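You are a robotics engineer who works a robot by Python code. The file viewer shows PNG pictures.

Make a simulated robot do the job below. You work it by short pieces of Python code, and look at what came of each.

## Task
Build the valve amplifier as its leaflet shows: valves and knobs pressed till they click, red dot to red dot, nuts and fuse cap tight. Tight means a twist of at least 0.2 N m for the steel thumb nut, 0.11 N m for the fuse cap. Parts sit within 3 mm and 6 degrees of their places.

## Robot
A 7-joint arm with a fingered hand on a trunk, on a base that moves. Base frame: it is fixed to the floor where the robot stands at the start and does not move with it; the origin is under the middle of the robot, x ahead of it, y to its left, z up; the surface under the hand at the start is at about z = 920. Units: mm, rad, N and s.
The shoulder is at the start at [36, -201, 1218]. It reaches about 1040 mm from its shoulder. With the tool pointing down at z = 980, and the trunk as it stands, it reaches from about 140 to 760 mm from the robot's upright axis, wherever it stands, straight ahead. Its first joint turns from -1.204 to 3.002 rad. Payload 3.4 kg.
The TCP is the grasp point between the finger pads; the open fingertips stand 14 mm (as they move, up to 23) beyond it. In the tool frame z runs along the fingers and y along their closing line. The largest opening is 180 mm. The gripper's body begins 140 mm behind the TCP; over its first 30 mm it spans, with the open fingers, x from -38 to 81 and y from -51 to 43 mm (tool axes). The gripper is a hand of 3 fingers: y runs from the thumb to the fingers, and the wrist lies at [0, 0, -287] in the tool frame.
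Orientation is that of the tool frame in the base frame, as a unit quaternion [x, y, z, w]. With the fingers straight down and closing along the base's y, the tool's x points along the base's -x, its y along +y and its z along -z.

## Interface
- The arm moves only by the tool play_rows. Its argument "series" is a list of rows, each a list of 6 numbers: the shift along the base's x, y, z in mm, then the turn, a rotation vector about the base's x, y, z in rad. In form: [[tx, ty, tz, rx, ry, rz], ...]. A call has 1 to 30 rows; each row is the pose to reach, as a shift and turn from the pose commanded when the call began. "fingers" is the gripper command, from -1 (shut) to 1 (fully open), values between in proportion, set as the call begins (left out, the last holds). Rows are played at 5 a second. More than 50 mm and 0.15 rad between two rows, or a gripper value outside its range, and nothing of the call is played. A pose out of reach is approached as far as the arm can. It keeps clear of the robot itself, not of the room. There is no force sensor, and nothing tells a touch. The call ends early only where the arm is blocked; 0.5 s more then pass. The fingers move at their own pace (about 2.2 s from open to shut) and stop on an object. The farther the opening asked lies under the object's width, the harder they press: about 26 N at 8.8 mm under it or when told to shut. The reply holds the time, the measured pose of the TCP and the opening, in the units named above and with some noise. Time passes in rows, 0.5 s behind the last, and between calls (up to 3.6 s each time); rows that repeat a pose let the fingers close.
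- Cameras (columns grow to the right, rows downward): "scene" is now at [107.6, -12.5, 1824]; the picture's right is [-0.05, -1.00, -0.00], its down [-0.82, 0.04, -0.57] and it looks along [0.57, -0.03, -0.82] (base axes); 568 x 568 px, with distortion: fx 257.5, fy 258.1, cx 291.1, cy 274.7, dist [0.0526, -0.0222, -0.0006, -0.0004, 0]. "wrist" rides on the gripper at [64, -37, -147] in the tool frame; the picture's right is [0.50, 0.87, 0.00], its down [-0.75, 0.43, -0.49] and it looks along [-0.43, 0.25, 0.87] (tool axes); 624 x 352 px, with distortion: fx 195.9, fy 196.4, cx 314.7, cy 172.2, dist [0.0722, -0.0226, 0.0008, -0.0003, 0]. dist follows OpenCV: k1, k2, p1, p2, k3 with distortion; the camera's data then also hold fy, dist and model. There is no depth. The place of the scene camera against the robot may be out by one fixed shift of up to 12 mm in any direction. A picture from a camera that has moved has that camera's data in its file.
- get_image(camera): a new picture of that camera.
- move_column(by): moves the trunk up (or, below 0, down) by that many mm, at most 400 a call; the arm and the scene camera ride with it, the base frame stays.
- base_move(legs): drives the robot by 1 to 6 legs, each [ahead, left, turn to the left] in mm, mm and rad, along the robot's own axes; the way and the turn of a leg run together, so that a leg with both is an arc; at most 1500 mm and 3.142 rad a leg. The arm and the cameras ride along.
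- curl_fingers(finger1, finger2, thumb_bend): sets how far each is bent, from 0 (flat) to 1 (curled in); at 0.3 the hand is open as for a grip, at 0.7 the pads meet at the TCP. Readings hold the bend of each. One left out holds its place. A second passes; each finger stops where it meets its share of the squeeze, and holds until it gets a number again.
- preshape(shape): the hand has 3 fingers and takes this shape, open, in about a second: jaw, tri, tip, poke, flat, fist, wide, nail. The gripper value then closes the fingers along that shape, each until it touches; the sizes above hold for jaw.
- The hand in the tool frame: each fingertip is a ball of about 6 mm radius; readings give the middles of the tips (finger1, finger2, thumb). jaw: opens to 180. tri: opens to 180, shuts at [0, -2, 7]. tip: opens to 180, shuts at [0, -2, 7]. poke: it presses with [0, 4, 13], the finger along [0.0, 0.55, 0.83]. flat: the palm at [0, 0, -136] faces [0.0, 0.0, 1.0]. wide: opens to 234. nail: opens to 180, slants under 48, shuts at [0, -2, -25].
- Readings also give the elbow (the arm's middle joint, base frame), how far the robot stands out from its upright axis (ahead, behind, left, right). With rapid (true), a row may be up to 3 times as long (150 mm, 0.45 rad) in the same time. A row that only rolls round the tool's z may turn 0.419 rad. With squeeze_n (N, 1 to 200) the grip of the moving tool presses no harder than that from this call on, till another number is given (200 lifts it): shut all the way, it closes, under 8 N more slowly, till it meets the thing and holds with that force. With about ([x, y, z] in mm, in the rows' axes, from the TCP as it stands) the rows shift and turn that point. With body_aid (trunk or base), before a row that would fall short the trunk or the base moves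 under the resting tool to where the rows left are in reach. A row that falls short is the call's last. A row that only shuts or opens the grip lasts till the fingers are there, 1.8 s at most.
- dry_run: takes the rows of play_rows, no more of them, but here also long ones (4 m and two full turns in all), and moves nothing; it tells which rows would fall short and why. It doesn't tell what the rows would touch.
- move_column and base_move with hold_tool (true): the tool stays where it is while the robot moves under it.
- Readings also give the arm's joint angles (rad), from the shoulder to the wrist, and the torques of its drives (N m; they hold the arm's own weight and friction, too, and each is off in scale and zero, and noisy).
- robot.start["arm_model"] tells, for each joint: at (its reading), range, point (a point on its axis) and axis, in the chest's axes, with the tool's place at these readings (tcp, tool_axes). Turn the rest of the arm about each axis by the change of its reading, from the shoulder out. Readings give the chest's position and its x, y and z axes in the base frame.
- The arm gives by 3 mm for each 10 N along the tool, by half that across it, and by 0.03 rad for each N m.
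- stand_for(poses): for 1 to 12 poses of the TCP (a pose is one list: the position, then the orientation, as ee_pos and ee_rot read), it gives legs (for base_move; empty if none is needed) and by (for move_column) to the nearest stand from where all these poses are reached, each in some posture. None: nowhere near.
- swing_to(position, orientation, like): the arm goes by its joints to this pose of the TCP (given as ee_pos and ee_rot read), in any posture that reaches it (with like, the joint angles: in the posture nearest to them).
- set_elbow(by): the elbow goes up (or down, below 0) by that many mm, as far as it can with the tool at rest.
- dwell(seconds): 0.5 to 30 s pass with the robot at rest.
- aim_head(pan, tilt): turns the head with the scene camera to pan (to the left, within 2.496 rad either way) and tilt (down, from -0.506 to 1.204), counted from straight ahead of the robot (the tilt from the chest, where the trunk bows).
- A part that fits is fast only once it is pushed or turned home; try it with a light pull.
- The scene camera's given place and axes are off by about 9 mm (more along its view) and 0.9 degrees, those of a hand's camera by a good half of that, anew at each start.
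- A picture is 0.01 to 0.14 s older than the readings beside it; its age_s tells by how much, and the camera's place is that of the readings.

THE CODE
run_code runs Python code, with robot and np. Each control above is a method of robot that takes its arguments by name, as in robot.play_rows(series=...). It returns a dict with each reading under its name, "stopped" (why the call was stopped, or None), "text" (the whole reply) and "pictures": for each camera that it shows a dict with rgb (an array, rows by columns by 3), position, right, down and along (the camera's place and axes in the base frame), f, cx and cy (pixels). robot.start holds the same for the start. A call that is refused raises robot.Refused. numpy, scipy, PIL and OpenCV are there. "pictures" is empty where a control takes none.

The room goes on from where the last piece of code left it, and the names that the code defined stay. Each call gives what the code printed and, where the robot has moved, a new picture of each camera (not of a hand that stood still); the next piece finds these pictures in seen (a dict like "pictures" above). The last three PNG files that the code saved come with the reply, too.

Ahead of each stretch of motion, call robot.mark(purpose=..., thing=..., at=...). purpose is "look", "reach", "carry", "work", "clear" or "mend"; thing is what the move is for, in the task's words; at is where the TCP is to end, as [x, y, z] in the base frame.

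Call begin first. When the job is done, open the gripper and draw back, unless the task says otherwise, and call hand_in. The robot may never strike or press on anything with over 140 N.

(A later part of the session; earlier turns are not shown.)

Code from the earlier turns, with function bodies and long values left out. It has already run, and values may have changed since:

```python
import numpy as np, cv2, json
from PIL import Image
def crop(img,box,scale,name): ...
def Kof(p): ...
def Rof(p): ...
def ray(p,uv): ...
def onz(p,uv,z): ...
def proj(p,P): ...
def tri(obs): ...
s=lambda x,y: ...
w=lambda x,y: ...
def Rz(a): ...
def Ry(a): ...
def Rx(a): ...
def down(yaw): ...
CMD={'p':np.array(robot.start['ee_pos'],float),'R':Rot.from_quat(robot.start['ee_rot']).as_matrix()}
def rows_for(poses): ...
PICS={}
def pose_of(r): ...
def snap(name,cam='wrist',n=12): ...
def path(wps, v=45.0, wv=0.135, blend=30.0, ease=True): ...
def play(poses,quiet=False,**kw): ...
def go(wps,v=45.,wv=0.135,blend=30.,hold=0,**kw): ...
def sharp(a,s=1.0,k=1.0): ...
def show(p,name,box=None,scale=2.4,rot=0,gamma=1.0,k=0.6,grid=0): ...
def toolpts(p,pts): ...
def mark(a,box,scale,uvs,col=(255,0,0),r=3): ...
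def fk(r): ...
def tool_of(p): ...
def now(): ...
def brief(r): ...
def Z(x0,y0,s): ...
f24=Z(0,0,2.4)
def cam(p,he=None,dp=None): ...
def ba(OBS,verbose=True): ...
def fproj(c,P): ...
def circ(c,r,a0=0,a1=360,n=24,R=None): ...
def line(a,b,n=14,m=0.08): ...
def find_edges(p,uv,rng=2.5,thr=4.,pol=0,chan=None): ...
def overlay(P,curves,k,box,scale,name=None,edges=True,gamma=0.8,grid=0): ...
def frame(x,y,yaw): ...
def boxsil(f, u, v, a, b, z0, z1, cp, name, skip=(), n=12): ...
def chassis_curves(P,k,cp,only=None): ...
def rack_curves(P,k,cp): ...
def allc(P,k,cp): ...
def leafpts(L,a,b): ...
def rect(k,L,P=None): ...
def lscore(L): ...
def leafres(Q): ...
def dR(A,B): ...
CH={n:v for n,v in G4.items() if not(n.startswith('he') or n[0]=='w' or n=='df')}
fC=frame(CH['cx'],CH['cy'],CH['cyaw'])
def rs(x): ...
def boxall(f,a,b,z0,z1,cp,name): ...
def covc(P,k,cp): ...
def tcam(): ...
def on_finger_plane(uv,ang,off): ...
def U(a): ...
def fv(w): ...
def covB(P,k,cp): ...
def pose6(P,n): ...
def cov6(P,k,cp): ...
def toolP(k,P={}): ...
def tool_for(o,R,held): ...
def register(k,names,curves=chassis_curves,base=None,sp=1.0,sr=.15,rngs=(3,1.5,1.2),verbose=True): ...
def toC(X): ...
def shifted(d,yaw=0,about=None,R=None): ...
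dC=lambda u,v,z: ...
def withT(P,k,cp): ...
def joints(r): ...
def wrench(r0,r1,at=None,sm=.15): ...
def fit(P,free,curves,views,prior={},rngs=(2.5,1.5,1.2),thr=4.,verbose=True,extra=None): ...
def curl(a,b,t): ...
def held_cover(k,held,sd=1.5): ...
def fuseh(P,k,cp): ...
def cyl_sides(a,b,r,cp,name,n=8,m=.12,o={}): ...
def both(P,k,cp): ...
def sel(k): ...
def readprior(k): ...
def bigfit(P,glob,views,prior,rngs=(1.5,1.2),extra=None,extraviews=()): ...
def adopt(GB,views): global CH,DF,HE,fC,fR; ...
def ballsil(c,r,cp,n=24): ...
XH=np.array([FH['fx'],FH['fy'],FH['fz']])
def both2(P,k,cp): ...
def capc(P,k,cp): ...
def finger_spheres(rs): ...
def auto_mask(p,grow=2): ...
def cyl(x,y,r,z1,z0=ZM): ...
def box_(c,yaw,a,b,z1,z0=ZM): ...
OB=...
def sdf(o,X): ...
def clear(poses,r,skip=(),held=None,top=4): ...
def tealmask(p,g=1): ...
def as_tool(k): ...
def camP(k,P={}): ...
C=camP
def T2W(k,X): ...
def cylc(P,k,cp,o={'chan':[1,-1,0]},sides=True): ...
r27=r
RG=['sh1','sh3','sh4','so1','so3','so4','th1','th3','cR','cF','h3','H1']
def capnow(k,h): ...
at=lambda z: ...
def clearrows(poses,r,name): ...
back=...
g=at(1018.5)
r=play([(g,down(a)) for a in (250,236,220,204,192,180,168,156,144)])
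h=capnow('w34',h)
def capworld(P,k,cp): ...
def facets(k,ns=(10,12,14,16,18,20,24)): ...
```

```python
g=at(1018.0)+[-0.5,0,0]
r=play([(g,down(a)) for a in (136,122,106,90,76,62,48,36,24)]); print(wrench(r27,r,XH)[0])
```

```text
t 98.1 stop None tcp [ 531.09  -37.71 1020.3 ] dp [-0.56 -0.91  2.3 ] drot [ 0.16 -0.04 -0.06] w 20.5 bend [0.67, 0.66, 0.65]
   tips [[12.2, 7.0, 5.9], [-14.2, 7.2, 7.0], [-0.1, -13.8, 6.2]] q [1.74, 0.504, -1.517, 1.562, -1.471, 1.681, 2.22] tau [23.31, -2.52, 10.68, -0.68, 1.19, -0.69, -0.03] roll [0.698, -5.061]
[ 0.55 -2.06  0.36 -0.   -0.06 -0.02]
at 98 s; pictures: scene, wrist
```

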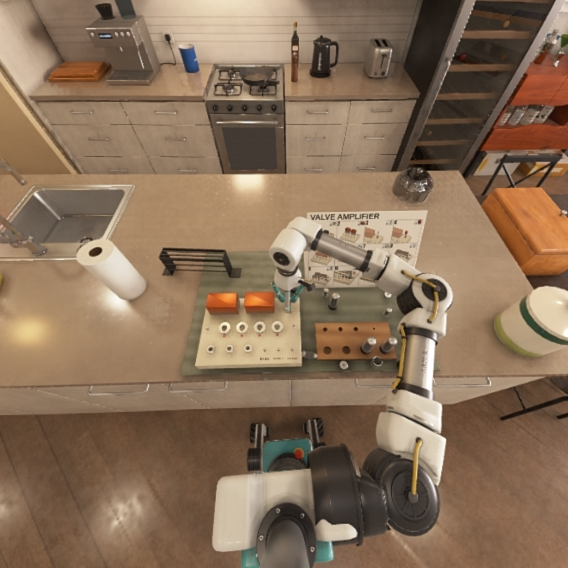

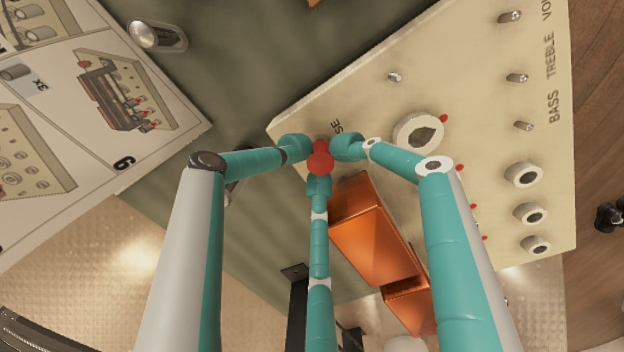

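```python
r=play([(g,down(a)) for a in (16,6,-4,-12)]); print(wrench(r27,r,XH)[0])
p=auto_mask(snap('w35',n=30)); register('w35',['sh','so','d','th3'],curves=both2,sp=.7,sr=.12)
def capz(k):
    m=PICS[k]['mask']; PICS[k]['mask']=tealmask(PICS[k]); q=fit({'dx':0,'dy':0,'z':1020.,'R':11.6},['z','R'],capworld,[k],rngs=(2,1.2)); PICS[k]['mask']=m; print('tcp',toolP(k)[0]); return q
for k in('w31','w33','w35'): capz(k)
Image.fromarray(np.hstack([show(PICS[k],None,(300,120,340,180),12,gamma=.8,grid=10) for k in('w31','w33','w35')])).save('a.png')
```

```text
t 99.4 stop None tcp [ 530.46  -37.36 1020.94] dp [-1.19 -0.55  2.94] drot [ 0.1   0.08 -0.17] w 20.3 bend [0.67, 0.66, 0.65]
   tips [[12.2, 7.0, 5.9], [-13.4, 7.7, 6.8], [-0.1, -13.8, 6.2]] q [1.756, 0.503, -1.548, 1.559, -1.454, 1.66, 2.847] tau [23.56, -2.61, 11.23, -1.04, 1.08, -1.06, -0.03] roll [0.175, -5.76]
[-0.47 -2.86 -0.1  -0.01 -0.07 -0.01]
n 166 mad px 0.24 w35_0=-0.24(0.09) w35_1=0.58(0.11) w35_2=-1.29(0.28) w35_3=-0.07(0.05) w35_4=-0.17(0.07) w35_5=0.18(0.03)
n 40 mad px 0.20 z=1021.32(0.14) R=11.62(0.05)
tcp [ 532.02  -35.12 1020.86]
n 40 mad px 0.16 z=1020.47(0.14) R=11.61(0.05)
tcp [ 530.3   -36.19 1020.17]
n 40 mad px 0.24 z=1019.80(0.14) R=11.60(0.06)
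tcp [ 530.21  -36.78 1019.66]
at 99 s; pictures: scene, wrist, a.png
```

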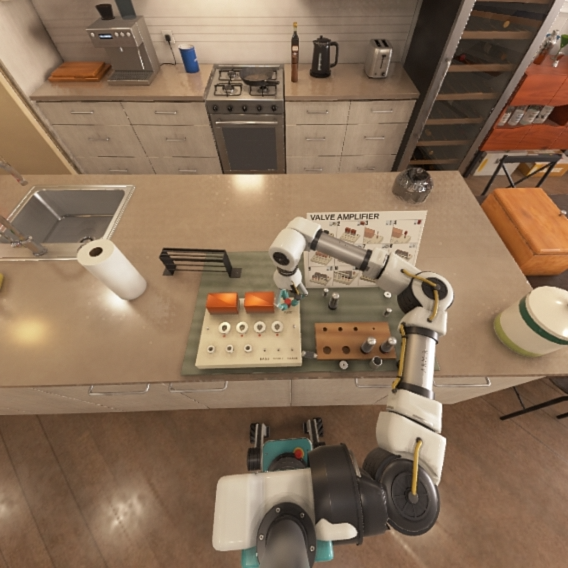

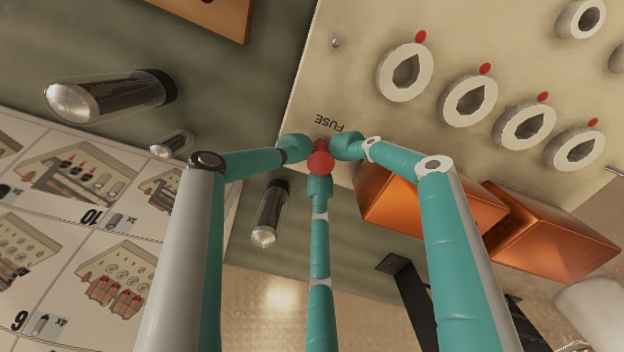

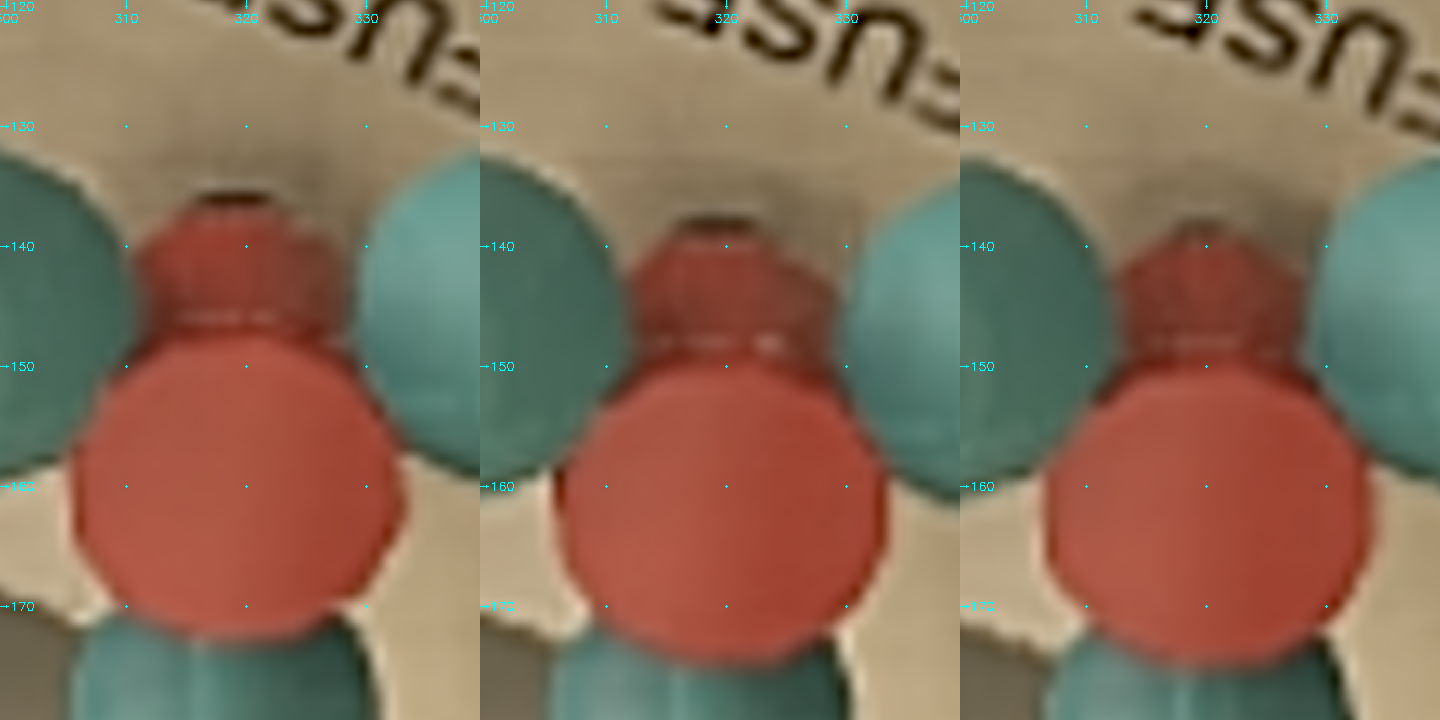

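```python
g0=np.r_[XH[:2],0]+[0.3,0,0]
def windback(a0,a1,zg,zup,w=28):
    z0=CMD['p'][2]; n=int(np.ceil((a1-a0-18)/23.5))
    b=[(at(z0+1),down(a0)),(at(z0+3),down(a0)),(at(zup),down(a0+4))]+[(at(zup),down(a)) for a in np.linspace(a0+4,a1-14,n+1)[1:]]+[(at(zup),down(a1)),(at(zg+2),down(a1)),(at(zg),down(a1))]
    play(b,fingers=fv(w),quiet=True); return b[-1]
b=windback(-12,258,1021.8,1030)
r=play([b]*3,fingers=-1,squeeze_n=15,quiet=True)
g=at(1020.)
r=play([(g,down(a)) for a in (250,234,216,198,184,170,156,140)]); print(wrench(r27,r,XH)[0])
if r['joint torques'][6]<0.08:
    g=at(1019.5); r=play([(g,down(a)) for a in (132,116,98,80,64,50,36,20)]); print(wrench(r27,r,XH)[0])
if r['joint torques'][6]<0.08:
    r=play([(g,down(a)) for a in (12,0,-12)]); print(wrench(r27,r,XH)[0])
    p=auto_mask(snap('w36',n=30)); register('w36',['sh','so','d','th3'],curves=both2,sp=.7,sr=.12); capz('w36')
```

```text
t 106.8 stop None tcp [ 532.67  -35.46 1021.6 ] dp [0.72 1.04 1.6 ] drot [ 0.36 -0.22 -0.02] w 20.0 bend [0.66, 0.66, 0.66]
   tips [[13.9, 7.2, 6.9], [-12.5, 8.6, 6.9], [-0.4, -13.4, 6.5]] q [1.702, 0.501, -1.461, 1.559, -1.503, 1.714, 0.195] tau [24.95, -0.99, 11.46, 0.42, 1.68, 0.18, -0.03] roll [2.793, -3.142]
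[ 2.85  0.11 -3.48 -0.02 -0.   -0.04]
t 108.9 stop None tcp [ 531.24  -36.78 1019.8 ] dp [-0.71 -0.27  0.3 ] drot [-0.24 -0.04 -0.25] w 20.6 bend [0.66, 0.66, 0.66]
   tips [[12.4, 8.3, 5.1], [-14.4, 6.6, 6.2], [-0.4, -13.4, 6.5]] q [1.726, 0.499, -1.504, 1.559, -1.487, 1.691, 2.293] tau [25.17, -3.04, 12.35, -0.46, 1.52, -1.16, -0.05] roll [0.698, -5.236]
[ 0.3  -3.64 -2.99 -0.   -0.04 -0.04]
t 109.9 stop None tcp [ 531.63  -38.26 1018.97] dp [-0.32 -1.76 -0.53] drot [-0.41  0.14 -0.25] w 20.7 bend [0.66, 0.66, 0.66]
   tips [[13.5, 7.1, 6.0], [-14.4, 6.6, 6.2], [-0.4, -13.4, 6.5]] q [1.733, 0.496, -1.515, 1.555, -1.478, 1.691, 2.854] tau [26.12, -3.16, 13.64, -0.62, 1.76, -1.14, -0.06] roll [0.175, -5.76]
[ 0.47 -3.74 -5.82 -0.   -0.05 -0.04]
n 167 mad px 0.24 w36_0=-1.03(0.09) w36_1=0.88(0.11) w36_2=0.49(0.28) w36_3=-0.02(0.05) w36_4=-0.17(0.07) w36_5=0.36(0.03)
n 39 mad px 0.15 z=1018.41(0.14) R=11.59(0.05)
tcp [ 530.6   -37.39 1019.46]
at 110 s; pictures: scene, wrist
```

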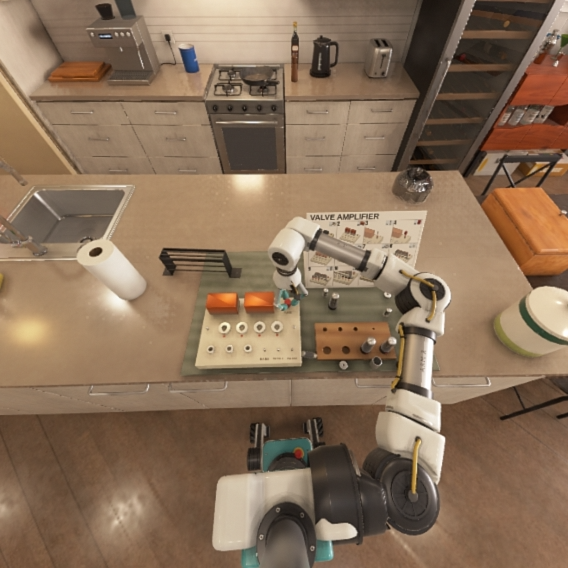

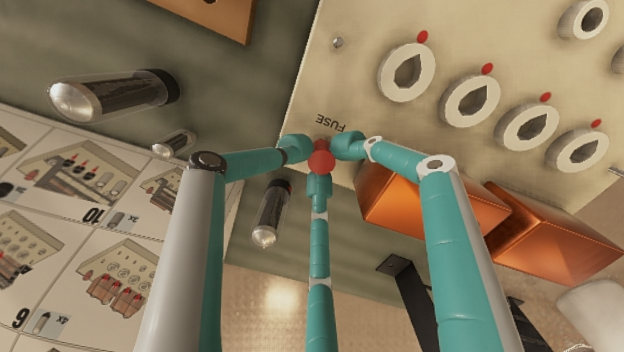

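```python
def cov2top(P,k,cp):
    d=cov6(P,k,cp); return {n:v for n,v in d.items() if n[0]=='t'}
c2=fC([82.4,-30.1,0])
for k in('w31','w33','w35','w36'):
    q=fit({'ox':c2[0],'oy':c2[1],'oz':1037.,'oyaw':CH['cyaw'],'orx':0.,'ory':0.},['ox','oy','oyaw'],cov2top,[k],rngs=(2,1.2),verbose=False); print(k,toC([q['ox'],q['oy'],0]),q['oyaw'])
b=windback(-12,258,1021.0,1030)
r=play([b]*3,fingers=-1,squeeze_n=15,quiet=True)
def stroke(angs,z0,z1):
    r=play([(at(z),down(a)) for a,z in zip(angs,np.linspace(z0,z1,len(angs)))]); print(wrench(r27,r,XH)[0]); return r['joint torques'][6]
t=stroke((250,234,216,198,184,170,156,140),1019.5,1018.6)
if t<0.08: t=stroke((132,116,98,80,64,50,36,20),1018.6,1018)
if t<0.08: t=stroke((12,0,-12),1018,1017.8)
p=auto_mask(snap('w37',n=30))
```

```text
w31 [ 83.88 -28.46   0.  ] -2.34106601743212
w33 [ 83.75 -28.58   0.  ] -2.420773064678172
w35 [ 83.97 -28.46   0.  ] -2.227183723423885
w36 [ 83.85 -28.51   0.  ] -2.3170442013930237
t 117.8 stop None tcp [ 532.84  -36.2  1018.74] dp [0.9  0.3  0.14] drot [ 0.14  0.   -0.28] w 20.0 bend [0.66, 0.66, 0.66]
   tips [[13.1, 6.9, 6.4], [-13.5, 7.8, 7.3], [-0.8, -13.8, 6.2]] q [1.693, 0.499, -1.447, 1.559, -1.511, 1.728, 0.199] tau [25.43, -0.57, 11.68, 0.91, 2.0, 0.39, -0.05] roll [2.793, -3.142]
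[ 3.92  0.41 -4.63 -0.04  0.01 -0.06]
t 119.9 stop None tcp [ 531.86  -37.19 1017.43] dp [-0.08 -0.69 -0.57] drot [-0.02  0.06  0.36] w 19.6 bend [0.67, 0.66, 0.66]
   tips [[14.2, 4.6, 5.8], [-11.9, 10.1, 6.2], [-0.8, -13.8, 6.2]] q [1.728, 0.501, -1.494, 1.559, -1.484, 1.7, 2.283] tau [24.8, -1.26, 12.24, -0.26, 1.37, -0.84, 0.11] roll [0.698, -5.236]
[ 0.51 -2.33 -2.98 -0.05 -0.02  0.11]
at 120 s; pictures: scene, wrist
```

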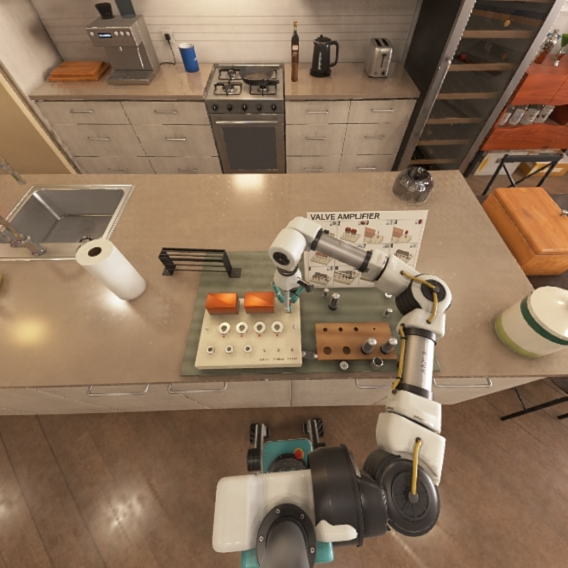

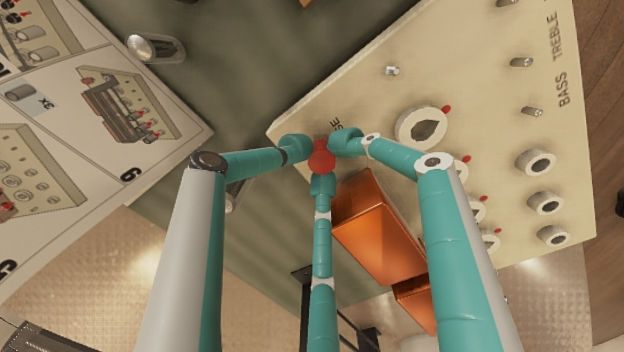

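```python
r=play([(at(1017.5),down(a)) for a in (18,14,10)],fingers=-1,squeeze_n=22); print(wrench(r27,r,XH)[0])
print([round(np.degrees(np.arctan2(t[1],t[0])),1) for t in r['fingertips']])
```

```text
t 120.9 stop None tcp [ 530.81  -37.18 1018.21] dp [-1.14 -0.68  0.71] drot [ 0.17 -0.08  0.35] w 19.4 bend [0.67, 0.66, 0.66]
   tips [[12.9, 3.8, 6.1], [-12.4, 8.7, 7.1], [-0.8, -13.8, 6.2]] q [1.73, 0.501, -1.497, 1.564, -1.484, 1.696, 2.463] tau [26.02, -2.2, 13.37, -0.06, 1.58, -1.24, 0.17] roll [0.524, -5.411]
[ 0.35 -3.8  -5.01 -0.02  0.01  0.17]
[np.float64(16.4), np.float64(144.9), np.float64(-93.3)]
at 121 s; pictures: scene, wrist
```

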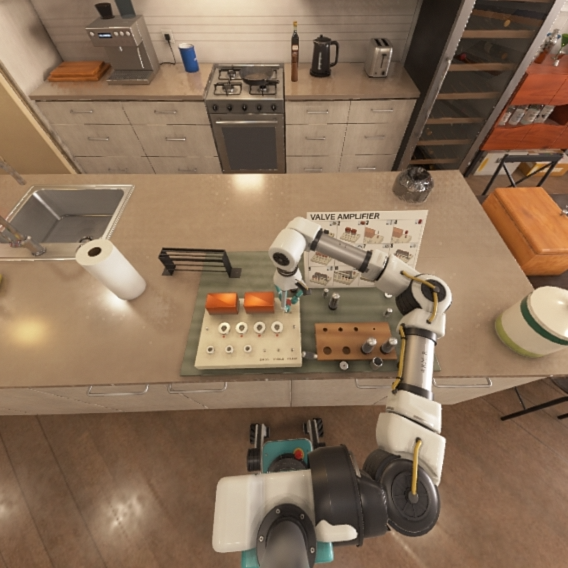

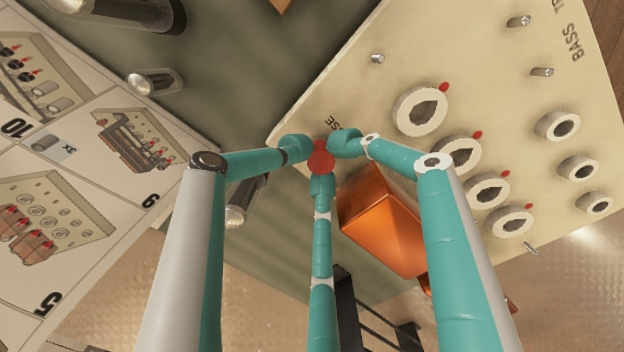

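```python
def tiles(ks,X,half,scale,name,curves=None,P=None,per=3,gamma=.6):
    tl=[]
    for k in ks:
        u=fproj(C(k),X)[0].astype(int); box=(u[0]-half,u[1]-half,u[0]+half,u[1]+half)
        a=overlay(P,curves,k,box,scale,gamma=gamma) if curves else show(PICS[k],None,box,scale,gamma=gamma,k=.4,grid=10)
        cv2.putText(a,k,(40,a.shape[0]-10),0,.7,(255,255,0),2); tl.append(a)
    while len(tl)%per: tl.append(tl[0]*0)
    Image.fromarray(np.vstack([np.hstack(tl[i:i+per]) for i in range(0,len(tl),per)])).save(name)
tiles(['w24','w25','w13','w12','w26','w31'],[539,-207,950],25,10,'a.png')
tiles(['w4b','w2','w31','w35','w30','w25'],[624.5,-64.5,950],25,10,'b.png')
tiles(['w25','w13','w33'],[539,-207,985],62,4,'c.png')
```

```text
at 121 s; pictures: a.png, b.png, c.png
```

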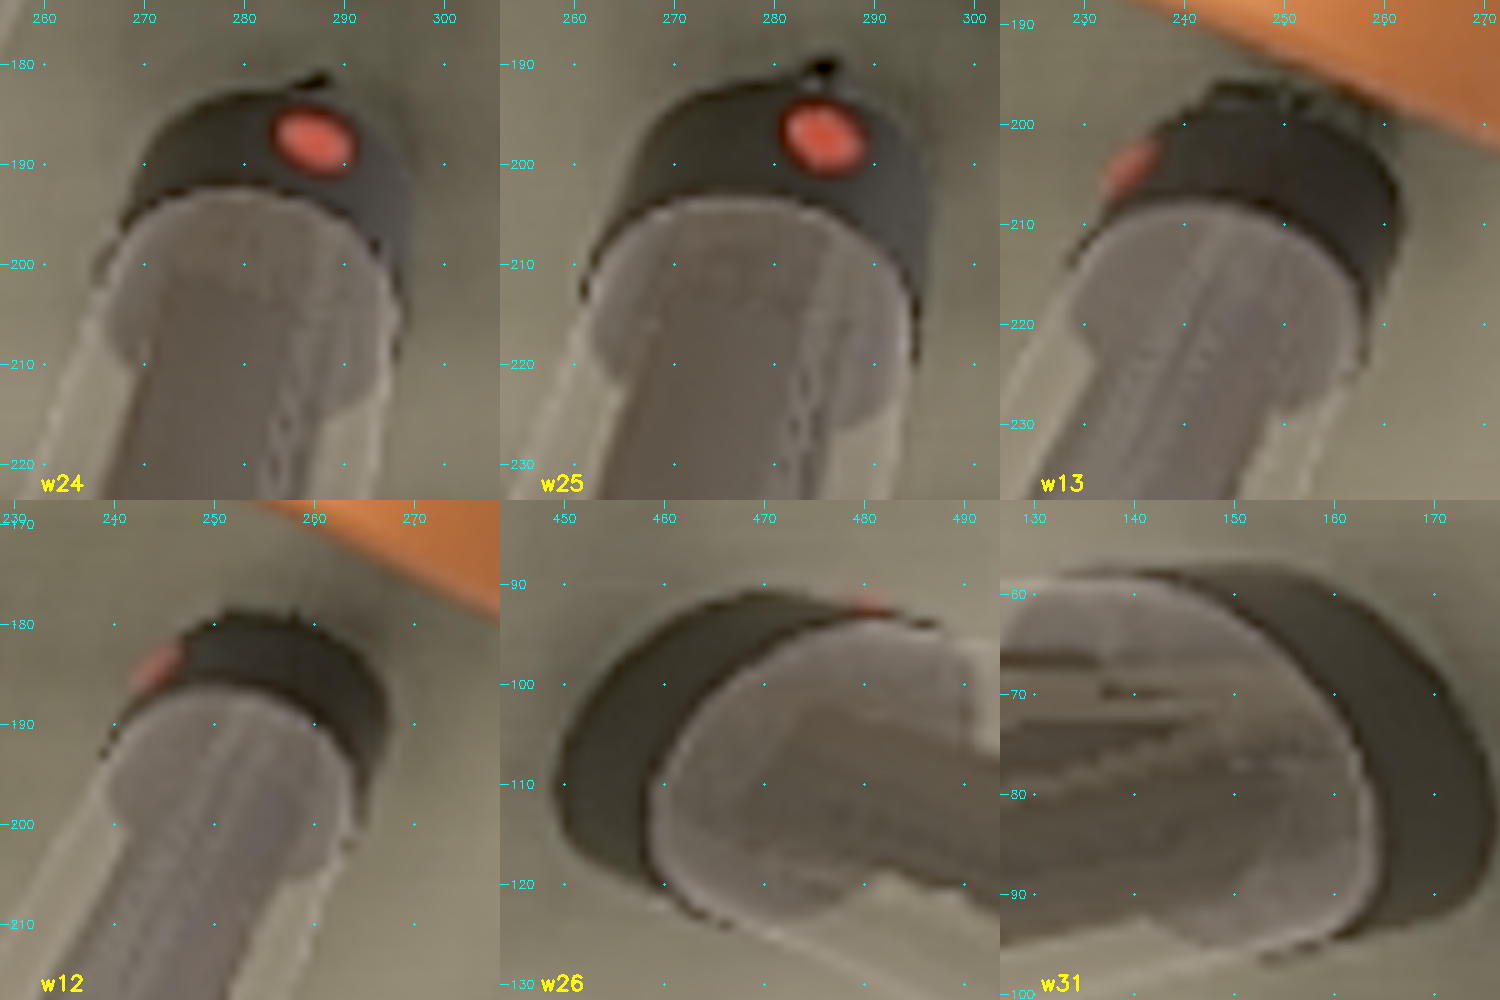

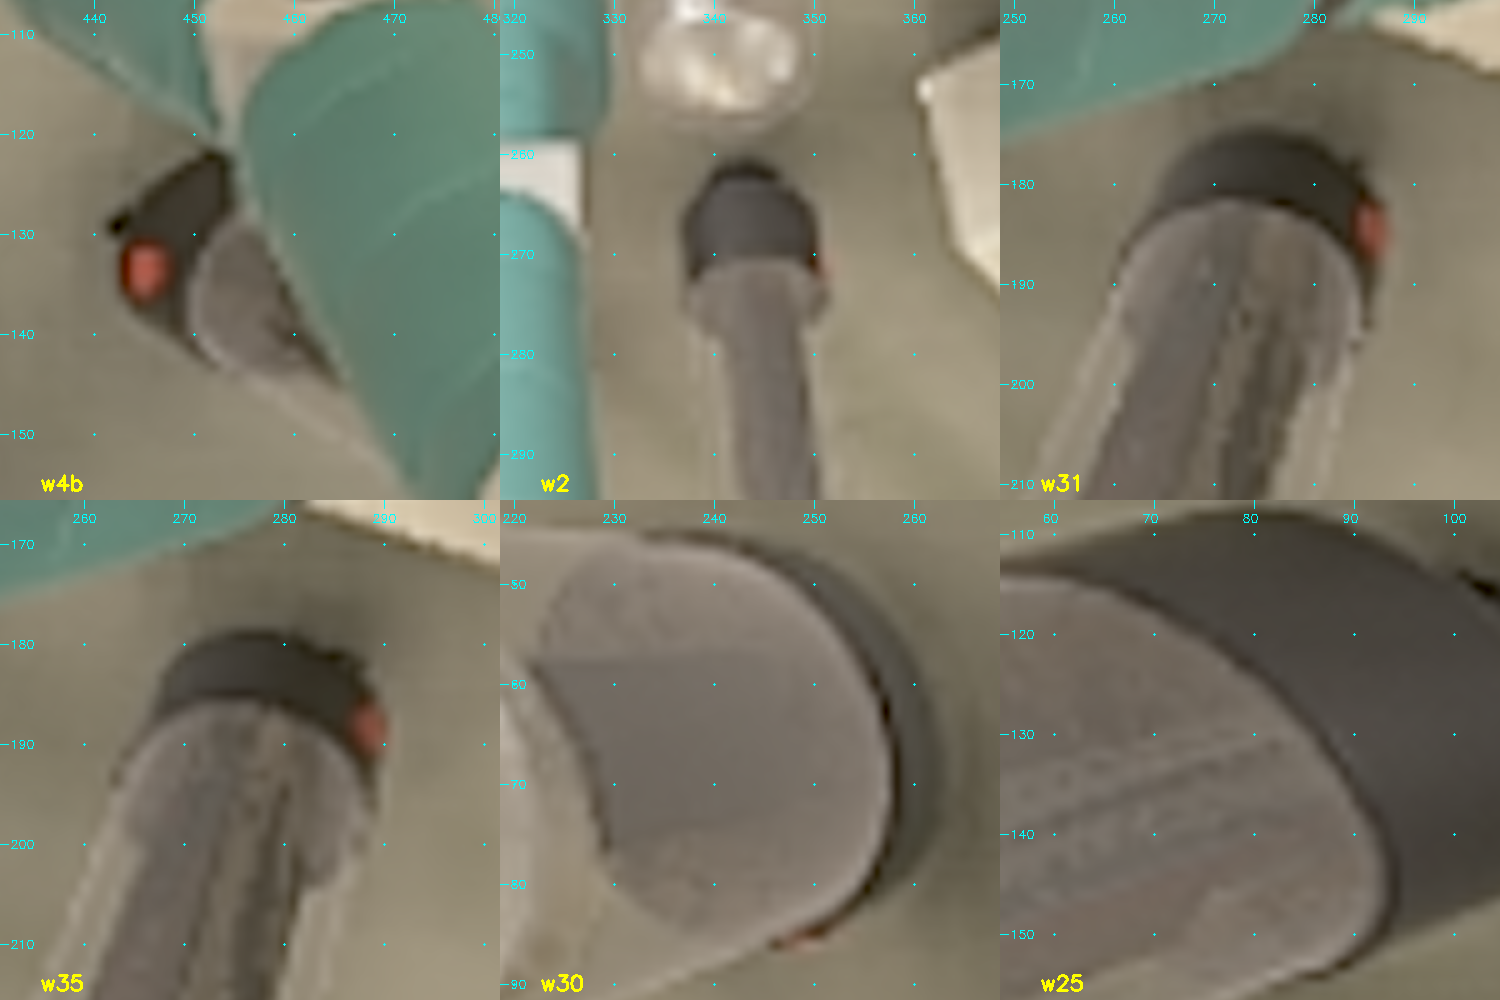

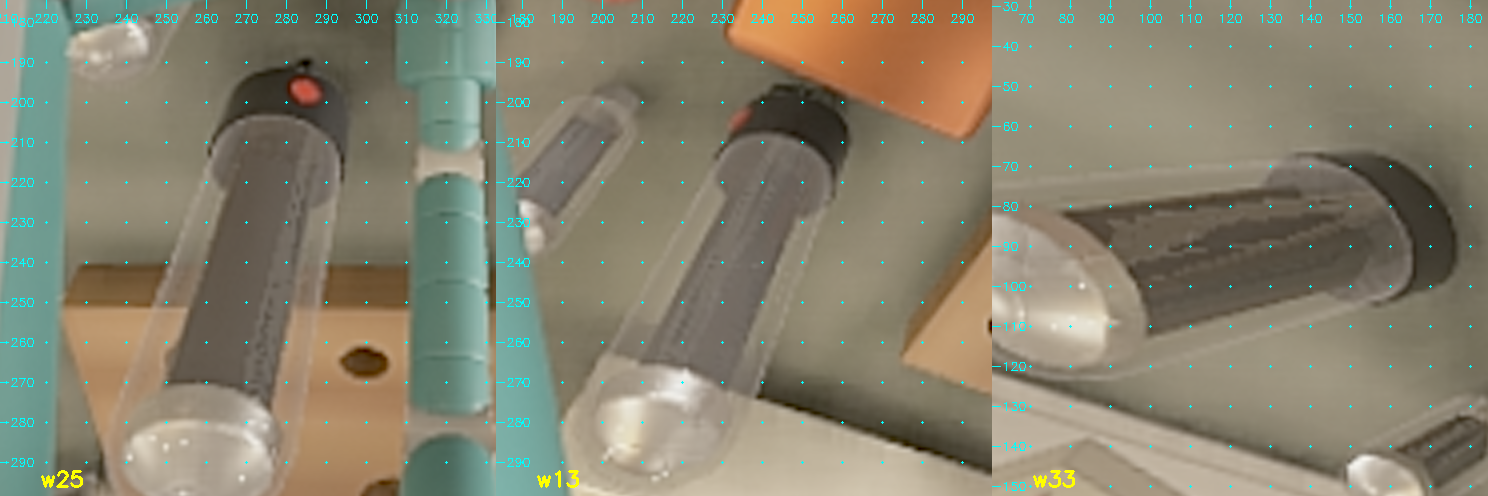

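```python
def dot_px(k,near,rad=7):
    a=PICS[k]['f32']; x0,y0=int(round(near[0])),int(round(near[1])); w=a[y0-rad:y0+rad+1,x0-rad:x0+rad+1]
    red=np.clip(w[...,0]-(w[...,1]+w[...,2])/2-12,0,None)
    if red.max()<15: return None
    red=np.clip(red-.25*red.max(),0,.45*red.max()); yy,xx=np.mgrid[-rad:rad+1,-rad:rad+1]; return np.array([x0+(red*xx).sum()/red.sum(),y0+(red*yy).sum()/red.sum()])
VM={'Rb':16.5,'hb':16.,'Rg':16.,'hd':8.,'Rd':17.,'hg':65.}
def valve_curves(P,k,cp,n='',tilt=False):
    R=Ry(P.get(n+'ry',0))@Rx(P.get(n+'rx',0)); b=np.array([P[n+'x'],P[n+'y'],P[n+'z']]); ax=R[:,2]; v=R.T@(cp-b); az=np.degrees(np.arctan2(v[1],v[0]))
    d={'bot':(circ(b,P['Rb'],az-75,az+75,22,R),{'thr':2.5}),'gl':(circ(b+ax*P['hb'],P['Rg'],az-70,az+70,20,R),{'thr':2.5}),'glf':(circ(b+ax*P['hb'],P['Rb'],az+95,az+130,5,R),{'thr':2.5,'w':.5}),'glg':(circ(b+ax*P['hb'],P['Rb'],az-130,az-95,5,R),{'thr':2.5,'w':.5})}
    d.update(cyl_sides(b,b+ax*P['hb'],P['Rb'],cp,'bs',5,.15,{'thr':2.5})); d.update(cyl_sides(b+ax*(P['hb']+12),b+ax*P['hg'],P['Rg'],cp,'gs',14,.05,{'thr':1.5,'w':.5}))
    return {n+a:x for a,x in d.items()}
def dot3(P,n=''):
    R=Ry(P.get(n+'ry',0))@Rx(P.get(n+'rx',0)); return np.array([P[n+'x'],P[n+'y'],P[n+'z']])+R@(U(P[n+'a'])*P['Rd']+[0,0,P['hd']])
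for k in('w13','w24','w25'): auto_mask(PICS[k])
register('w24',['sh3','sh4','so3','so4','h2','h3','H1','rB'],curves=both2,sp=.7,sr=.12); register('w25',['sh3','sh4','so3','so4','h2','h3','H1','rB'],curves=both2,sp=.7,sr=.12); register('w13',['h1','h3','H1','H2','rR','sh4'],curves=both2,sp=.7,sr=.12)
DA={k:dot_px(k,u) for k,u in {'w24':(287,187.5),'w25':(285,197.5),'w13':(234.5,204.5),'w12':(244,184)}.items()}
DB={k:dot_px(k,u) for k,u in {'w4b':(445,133.5),'w31':(286,184.5),'w35':(288.5,188)}.items()}
P=dict(VM,Ax=539.,Ay=-207.,Az=942.,Aa=-5.,Bx=624.5,By=-64.5,Bz=942.,Ba=125.)
vA=['w24','w25','w13','w12','w26','w31']; vB=['w4b','w31','w35','w30','w25','w5']
def vc(P,k,cp):
    d={}
    if k in vA: d.update(valve_curves(P,k,cp,'A'))
    if k in vB: d.update(valve_curves(P,k,cp,'B'))
    return d
ex=lambda Q:np.concatenate([(fproj(C(k),dot3(Q,n))[0]-u)/.2 for n,D in(('A',DA),('B',DB)) for k,u in D.items()]+[[(Q['Az']-Q['Bz'])/.1]])
P=fit(P,[n for n in P if n!='hg'],vc,sorted(set(vA+vB)),rngs=(3,2,1.2),extra=ex); print(ex(P)*.2); VP=P
VM.update({n:P[n] for n in VM})
tiles(['w24','w13','w26'],[539,-207,965],40,6.5,'a.png',vc,P); tiles(['w4b','w31','w30'],[624.5,-64.5,965],40,6.5,'b.png',vc,P)
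```

```text
n 115 mad px 0.16 w24_0=0.88(0.27) w24_1=0.00(0.21) w24_2=0.03(0.31) w24_3=0.10(0.05) w24_4=-0.01(0.07) w24_5=-0.12(0.06)
n 102 mad px 0.22 w25_0=-0.04(0.28) w25_1=0.06(0.21) w25_2=-0.45(0.31) w25_3=0.17(0.04) w25_4=-0.06(0.08) w25_5=-0.07(0.06)
n 76 mad px 0.12 w13_0=-1.16(0.16) w13_1=-1.35(0.13) w13_2=-0.57(0.22) w13_3=-0.08(0.08) w13_4=-0.03(0.08) w13_5=0.02(0.06)
n 975 mad px 0.35 Rb=16.07(0.03) hb=18.10(0.10) Rg=15.71(0.03) hd=9.70(0.21) Rd=17.39(0.13) Ax=539.47(0.03) Ay=-207.30(0.03) Az=940.71(0.08) Aa=-25.94(0.42) Bx=625.71(0.03) By=-64.59(0.03) Bz=940.76(0.08) Ba=128.62(0.62)
[ 0.02 -0.09 -0.19  0.08  0.03 -0.03  0.15 -0.16 -0.11  0.21 -0.06  0.27  0.06 -0.04 -0.1 ]
at 121 s; pictures: a.png, b.png
```

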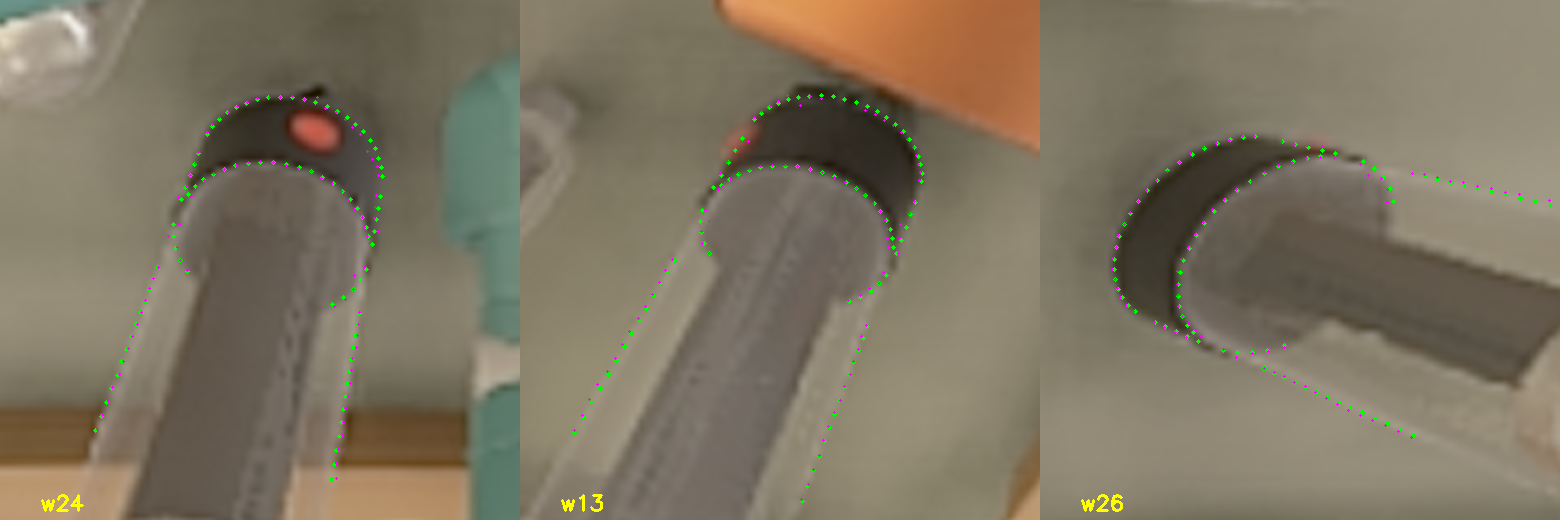

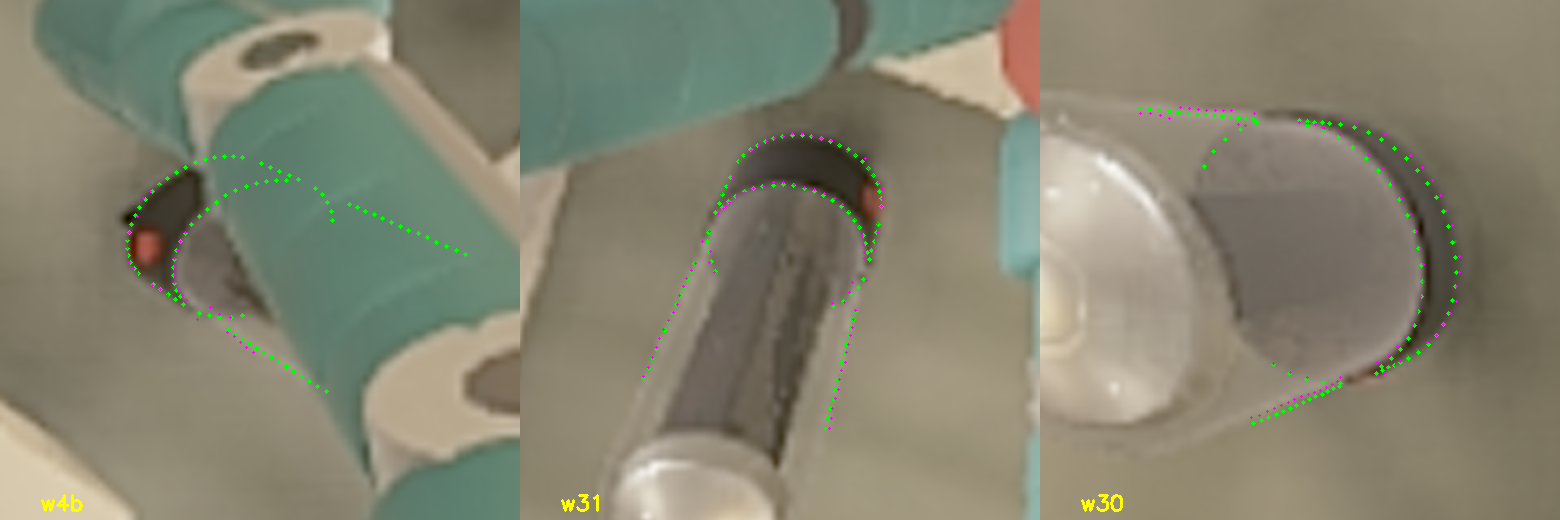

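```python
OB['cap']=cyl(*XH[:2],11.6,1018); OB['bigA']=cyl(VP['Ax'],VP['Ay'],16.2,1031); OB['bigB']=cyl(VP['Bx'],VP['By'],16.2,1031)
BIAS=np.array([0.5,-0.3,-1.0])
robot.mark(purpose='clear',thing='fuse cap',at=at(1040).tolist())
r=play([(at(1017.5),down(10)),(at(1019),down(10)),(at(1034),down(10))],fingers=fv(32),quiet=True)
gB=np.array([VP['Bx'],VP['By'],998.])+BIAS; Rp=down(0)
ps=path([(at(1066),down(8)),(gB+[0,0,70],Rp),(gB+[0,0,4],Rp)],v=36,blend=18)+[(gB,Rp)]*3
clear(ps,32,skip=('cap',))
robot.mark(purpose='reach',thing='big valve',at=gB.tolist())
r=play(ps,fingers=fv(52))
p=auto_mask(snap('w38',n=16))
def valve_at(k,x,y,z=940.7,rngs=(3,2,1.2)):
    return fit({**VM,'x':x,'y':y,'z':z},['x','y'],valve_curves,[k],rngs=rngs)
v=valve_at('w38',VP['Bx'],VP['By']); Pt,Rt=toolP('w38'); print(np.array([v['x'],v['y'],v['z']])-Pt)
overlay(v,valve_curves,'w38',(250,90,390,240),7,'a.png')
```

```text
clear [('bigB', (9.2, 5)), ('cover2', (15.9, 0)), ('chassis', (18.8, 7)), ('leaflet', (26.2, 9))]
t 124.9 stop None tcp [627.06 -66.42 999.22] dp [ 0.84 -1.53  2.22] drot [-0.26  0.1   0.14] w 52.4 bend [0.59, 0.58, 0.58]
   tips [[28.1, 16.1, 6.4], [-27.9, 15.6, 7.2], [-0.4, -31.8, 6.8]] q [1.703, 0.44, -1.524, 1.223, -1.538, 1.676, 2.356] tau [25.42, -0.81, 10.33, -0.07, 0.82, -0.19, -0.05] roll [0.524, -5.236]
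n 90 mad px 0.34 x=626.72(0.07) y=-64.13(0.07)
[ -0.34   2.29 -58.52]
at 125 s; pictures: scene, wrist, a.png
```

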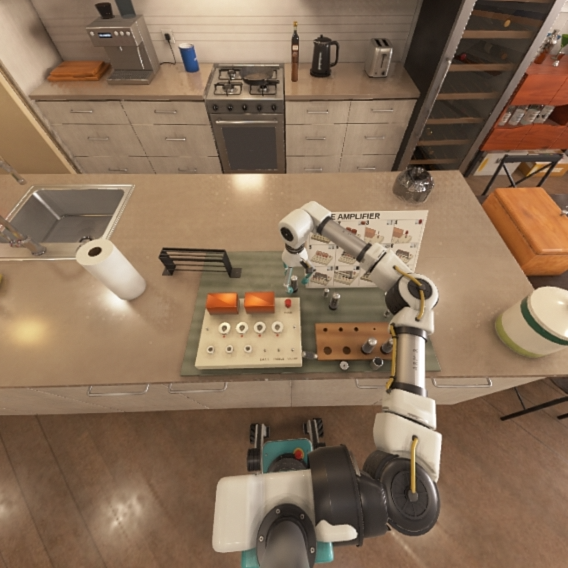

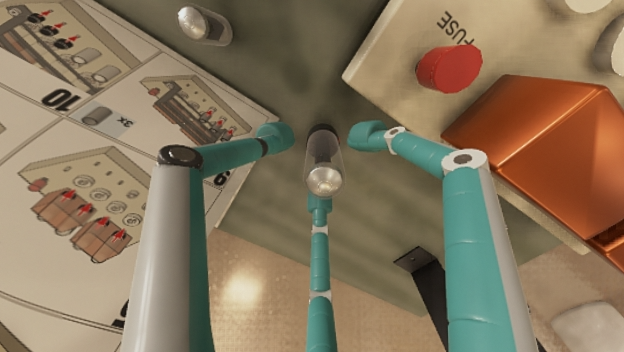

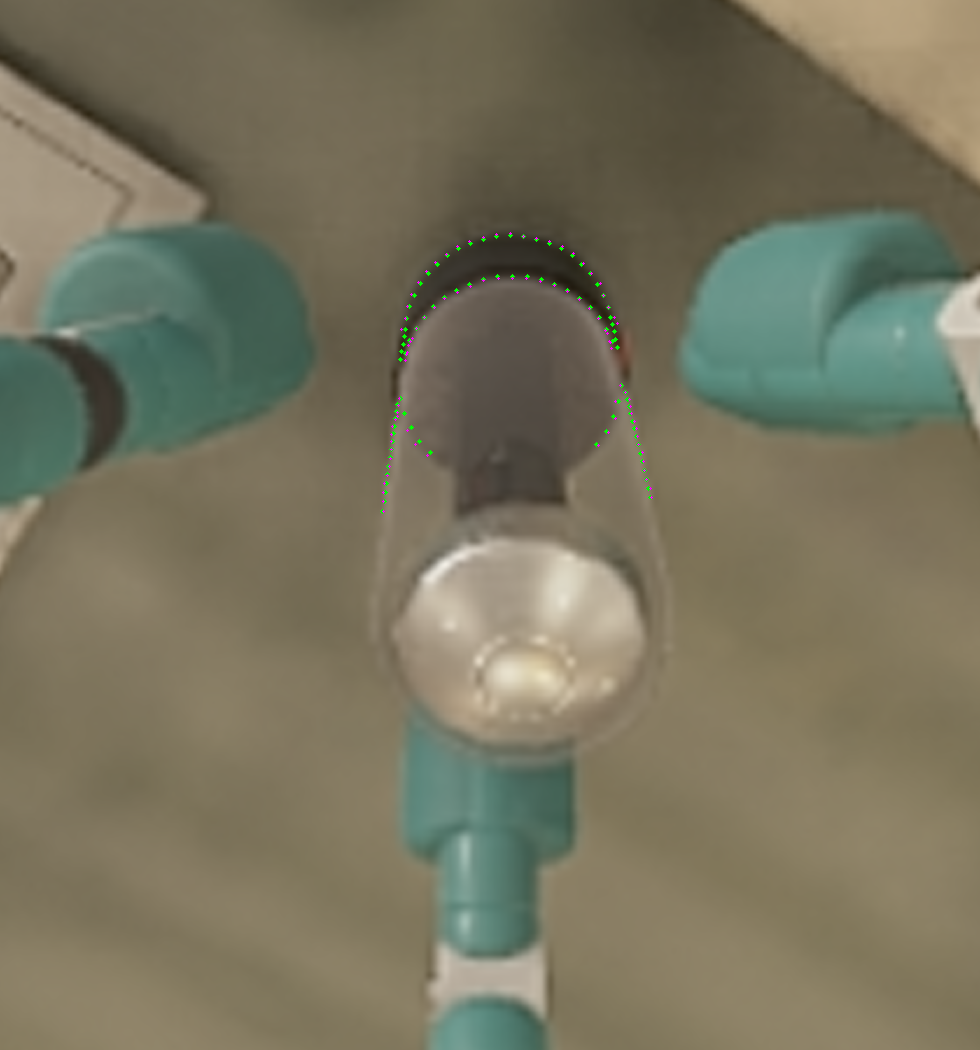

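```python
g=CMD['p']+[0,1.6,0]
r=play([(g,Rp)]*2,fingers=fv(42),quiet=True)
r=play([(g,Rp)]*5,fingers=-1,squeeze_n=20)
p=auto_mask(snap('w39',n=20))
def dome_curves(P,k,cp,n=''):
    R=Ry(P.get(n+'ry',0))@Rx(P.get(n+'rx',0)); b=np.array([P[n+'x'],P[n+'y'],P[n+'z']]); ax=R[:,2]; v=R.T@(cp-b); az=np.degrees(np.arctan2(v[1],v[0]))
    return {n+'dome':(circ(b+ax*P['ht'],P['Rt'],az-100,az+100,24,R),{'thr':3}),n+'domef':(circ(b+ax*P['ht'],P['Rt'],az+110,az+250,14,R),{'thr':3,'w':.4})}
def valve_full(P,k,cp): return {**valve_curves(P,k,cp),**dome_curves(P,k,cp)}
D0={**VM,'x':v['x'],'y':v['y'],'z':940.7,'ht':80.,'Rt':13.3}
print(tri([(C('w38'),Z(250,90,7)(520,642)),(C('w31'),f24(623,556)),(C('w26'),f24(843,52))]))
D0=fit(D0,['ht','Rt'],dome_curves,['w38'],rngs=(4,2,1.2))
overlay(D0,valve_full,'w38',(270,110,370,210),8,'a.png'); show(p,'b.png',(270,110,370,210),8,gamma=.7,k=.3)
```

```text
t 127.4 stop None tcp [625.33 -64.07 998.06] dp [-0.88 -0.78  1.06] drot [-0.17  0.12  0.23] w 26.5 bend [0.64, 0.64, 0.65]
   tips [[15.1, 9.7, 7.1], [-16.4, 9.7, 5.8], [0.1, -16.4, 5.8]] q [1.703, 0.436, -1.524, 1.225, -1.536, 1.676, 2.36] tau [26.36, -0.29, 10.37, 0.04, 0.85, -0.12, -0.11] roll [0.524, -5.236]
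(array([ 625.04,  -64.47, 1027.12]), [2.0, 1.2, 1.0])
n 24 mad px 0.50 ht=80.00(0.23) Rt=11.89(0.08)
at 127 s; pictures: scene, wrist, a.png, b.png
```

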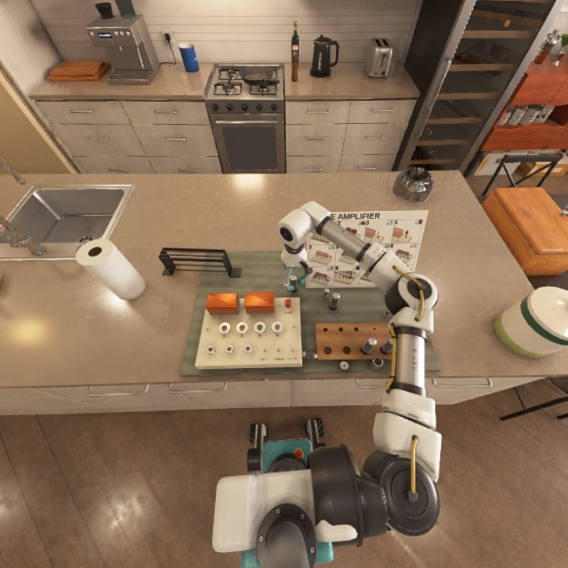

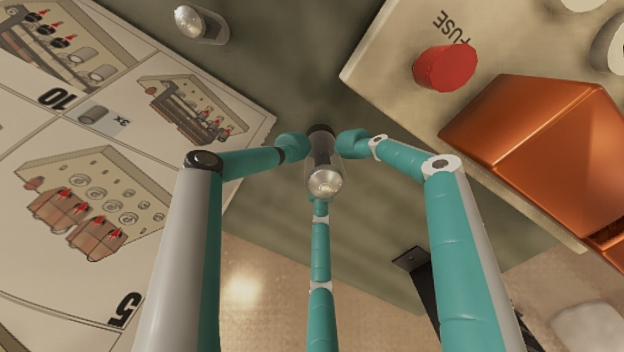

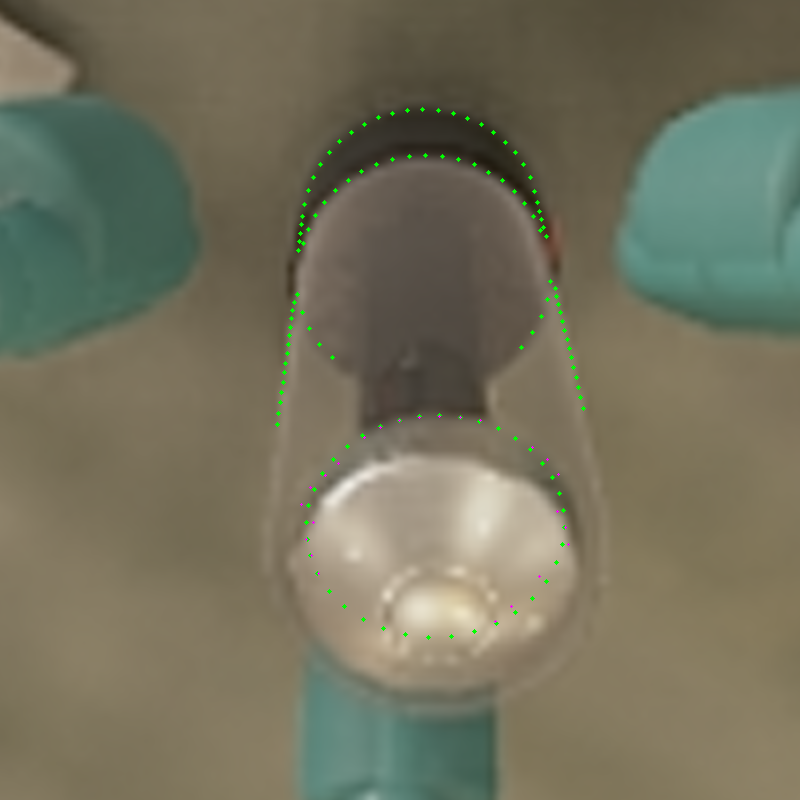

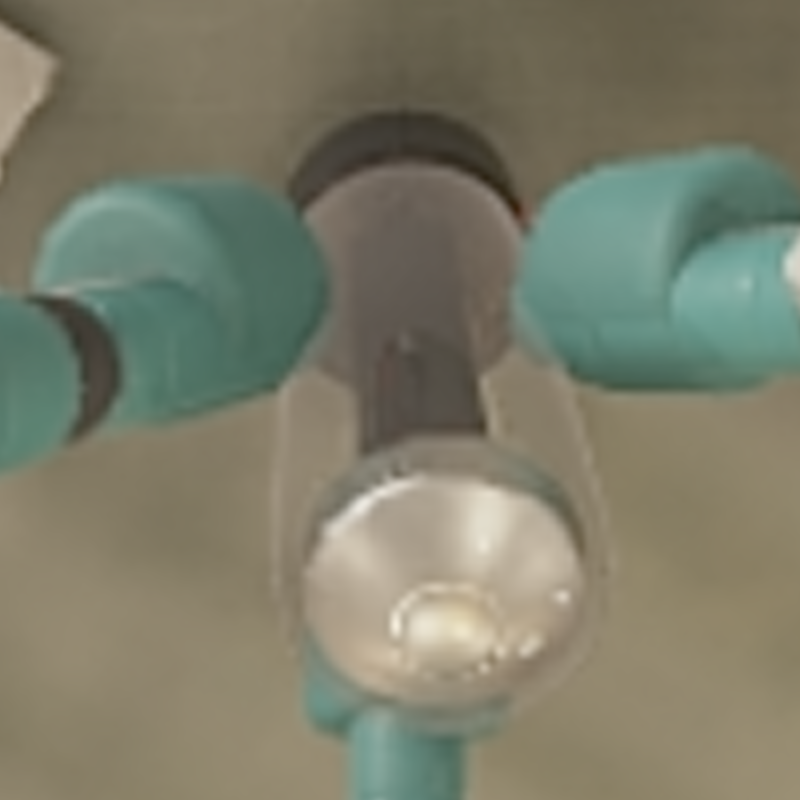

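```python
def dome_curves(P,k,cp,n=''):
    R=Ry(P.get(n+'ry',0))@Rx(P.get(n+'rx',0)); b=np.array([P[n+'x'],P[n+'y'],P[n+'z']]); ax=R[:,2]; v=R.T@(cp-b); az=np.degrees(np.arctan2(v[1],v[0]))
    return {n+'dome':(circ(b+ax*P['ht'],P['Rt'],az-75,az+75,20,R),{'thr':3,'pol':P.get('pol',0)}),n+'domef':(circ(b+ax*P['ht2'],P['Rt2'],az+95,az+265,22,R),{'thr':2,'w':.7})}
D0={**VM,'x':v['x'],'y':v['y'],'z':940.7,'ht':87.,'Rt':12.7,'ht2':87.,'Rt2':12.7}
D0=fit(D0,['ht','Rt','ht2','Rt2'],dome_curves,['w38'],rngs=(2,1.2)); VM.update({n:D0[n] for n in('ht','Rt','ht2','Rt2')})
def valve_held(P,k,cp):
    d={**valve_curves(P,k,cp),**dome_curves(P,k,cp)}
    R=Ry(P.get('ry',0))@Rx(P.get('rx',0)); b=np.array([P['x'],P['y'],P['z']]); d.update(cyl_sides(b+R[:,2]*55,b+R[:,2]*84,P['Rg2'],cp,'gs',14,.05,{'thr':1.2,'w':.6}))
    for n in('bsL','bsR','glf','glg'): d.pop(n)
    return d
D0['Rg2']=15.7; D0=fit(D0,['Rg2'],valve_held,['w38'],rngs=(1.5,1.2)); VM['Rg2']=D0['Rg2']
a=overlay(D0,valve_held,'w38',(285,112,360,210),8)
def heldvalve(k,H0,sz=.5,rngs=(3,2,1.2)):
    H=fit(H0,['x','y','z','rx','ry'],valve_held,[as_tool(k)],{'z':(H0['z'],sz)},rngs=rngs); return H
H=heldvalve('w39',{**VM,'x':0.,'y':0.,'z':-57.3,'rx':-1.5,'ry':1.5},rngs=(4,2,1.2))
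b=overlay(H,valve_held,'w39T',(285,112,360,210),8); Image.fromarray(np.hstack([a,b])).save('a.png')
RH_=Ry(H['ry'])@Rx(H['rx']); print('axis at tips',np.array([H['x'],H['y'],H['z']])+RH_[:,2]*50)
```

```text
n 28 mad px 0.56 ht=87.98(0.43) Rt=12.23(0.15) ht2=91.94(0.88) Rt2=11.11(0.38)
n 98 mad px 0.30 Rg2=15.79(0.07)
n 95 mad px 0.38 x=1.09(0.12) y=0.23(0.12) z=-58.05(0.34) rx=-2.09(0.10) ry=-0.27(0.10)
axis at tips [ 0.85  2.06 -8.08]
at 127 s; pictures: a.png
```

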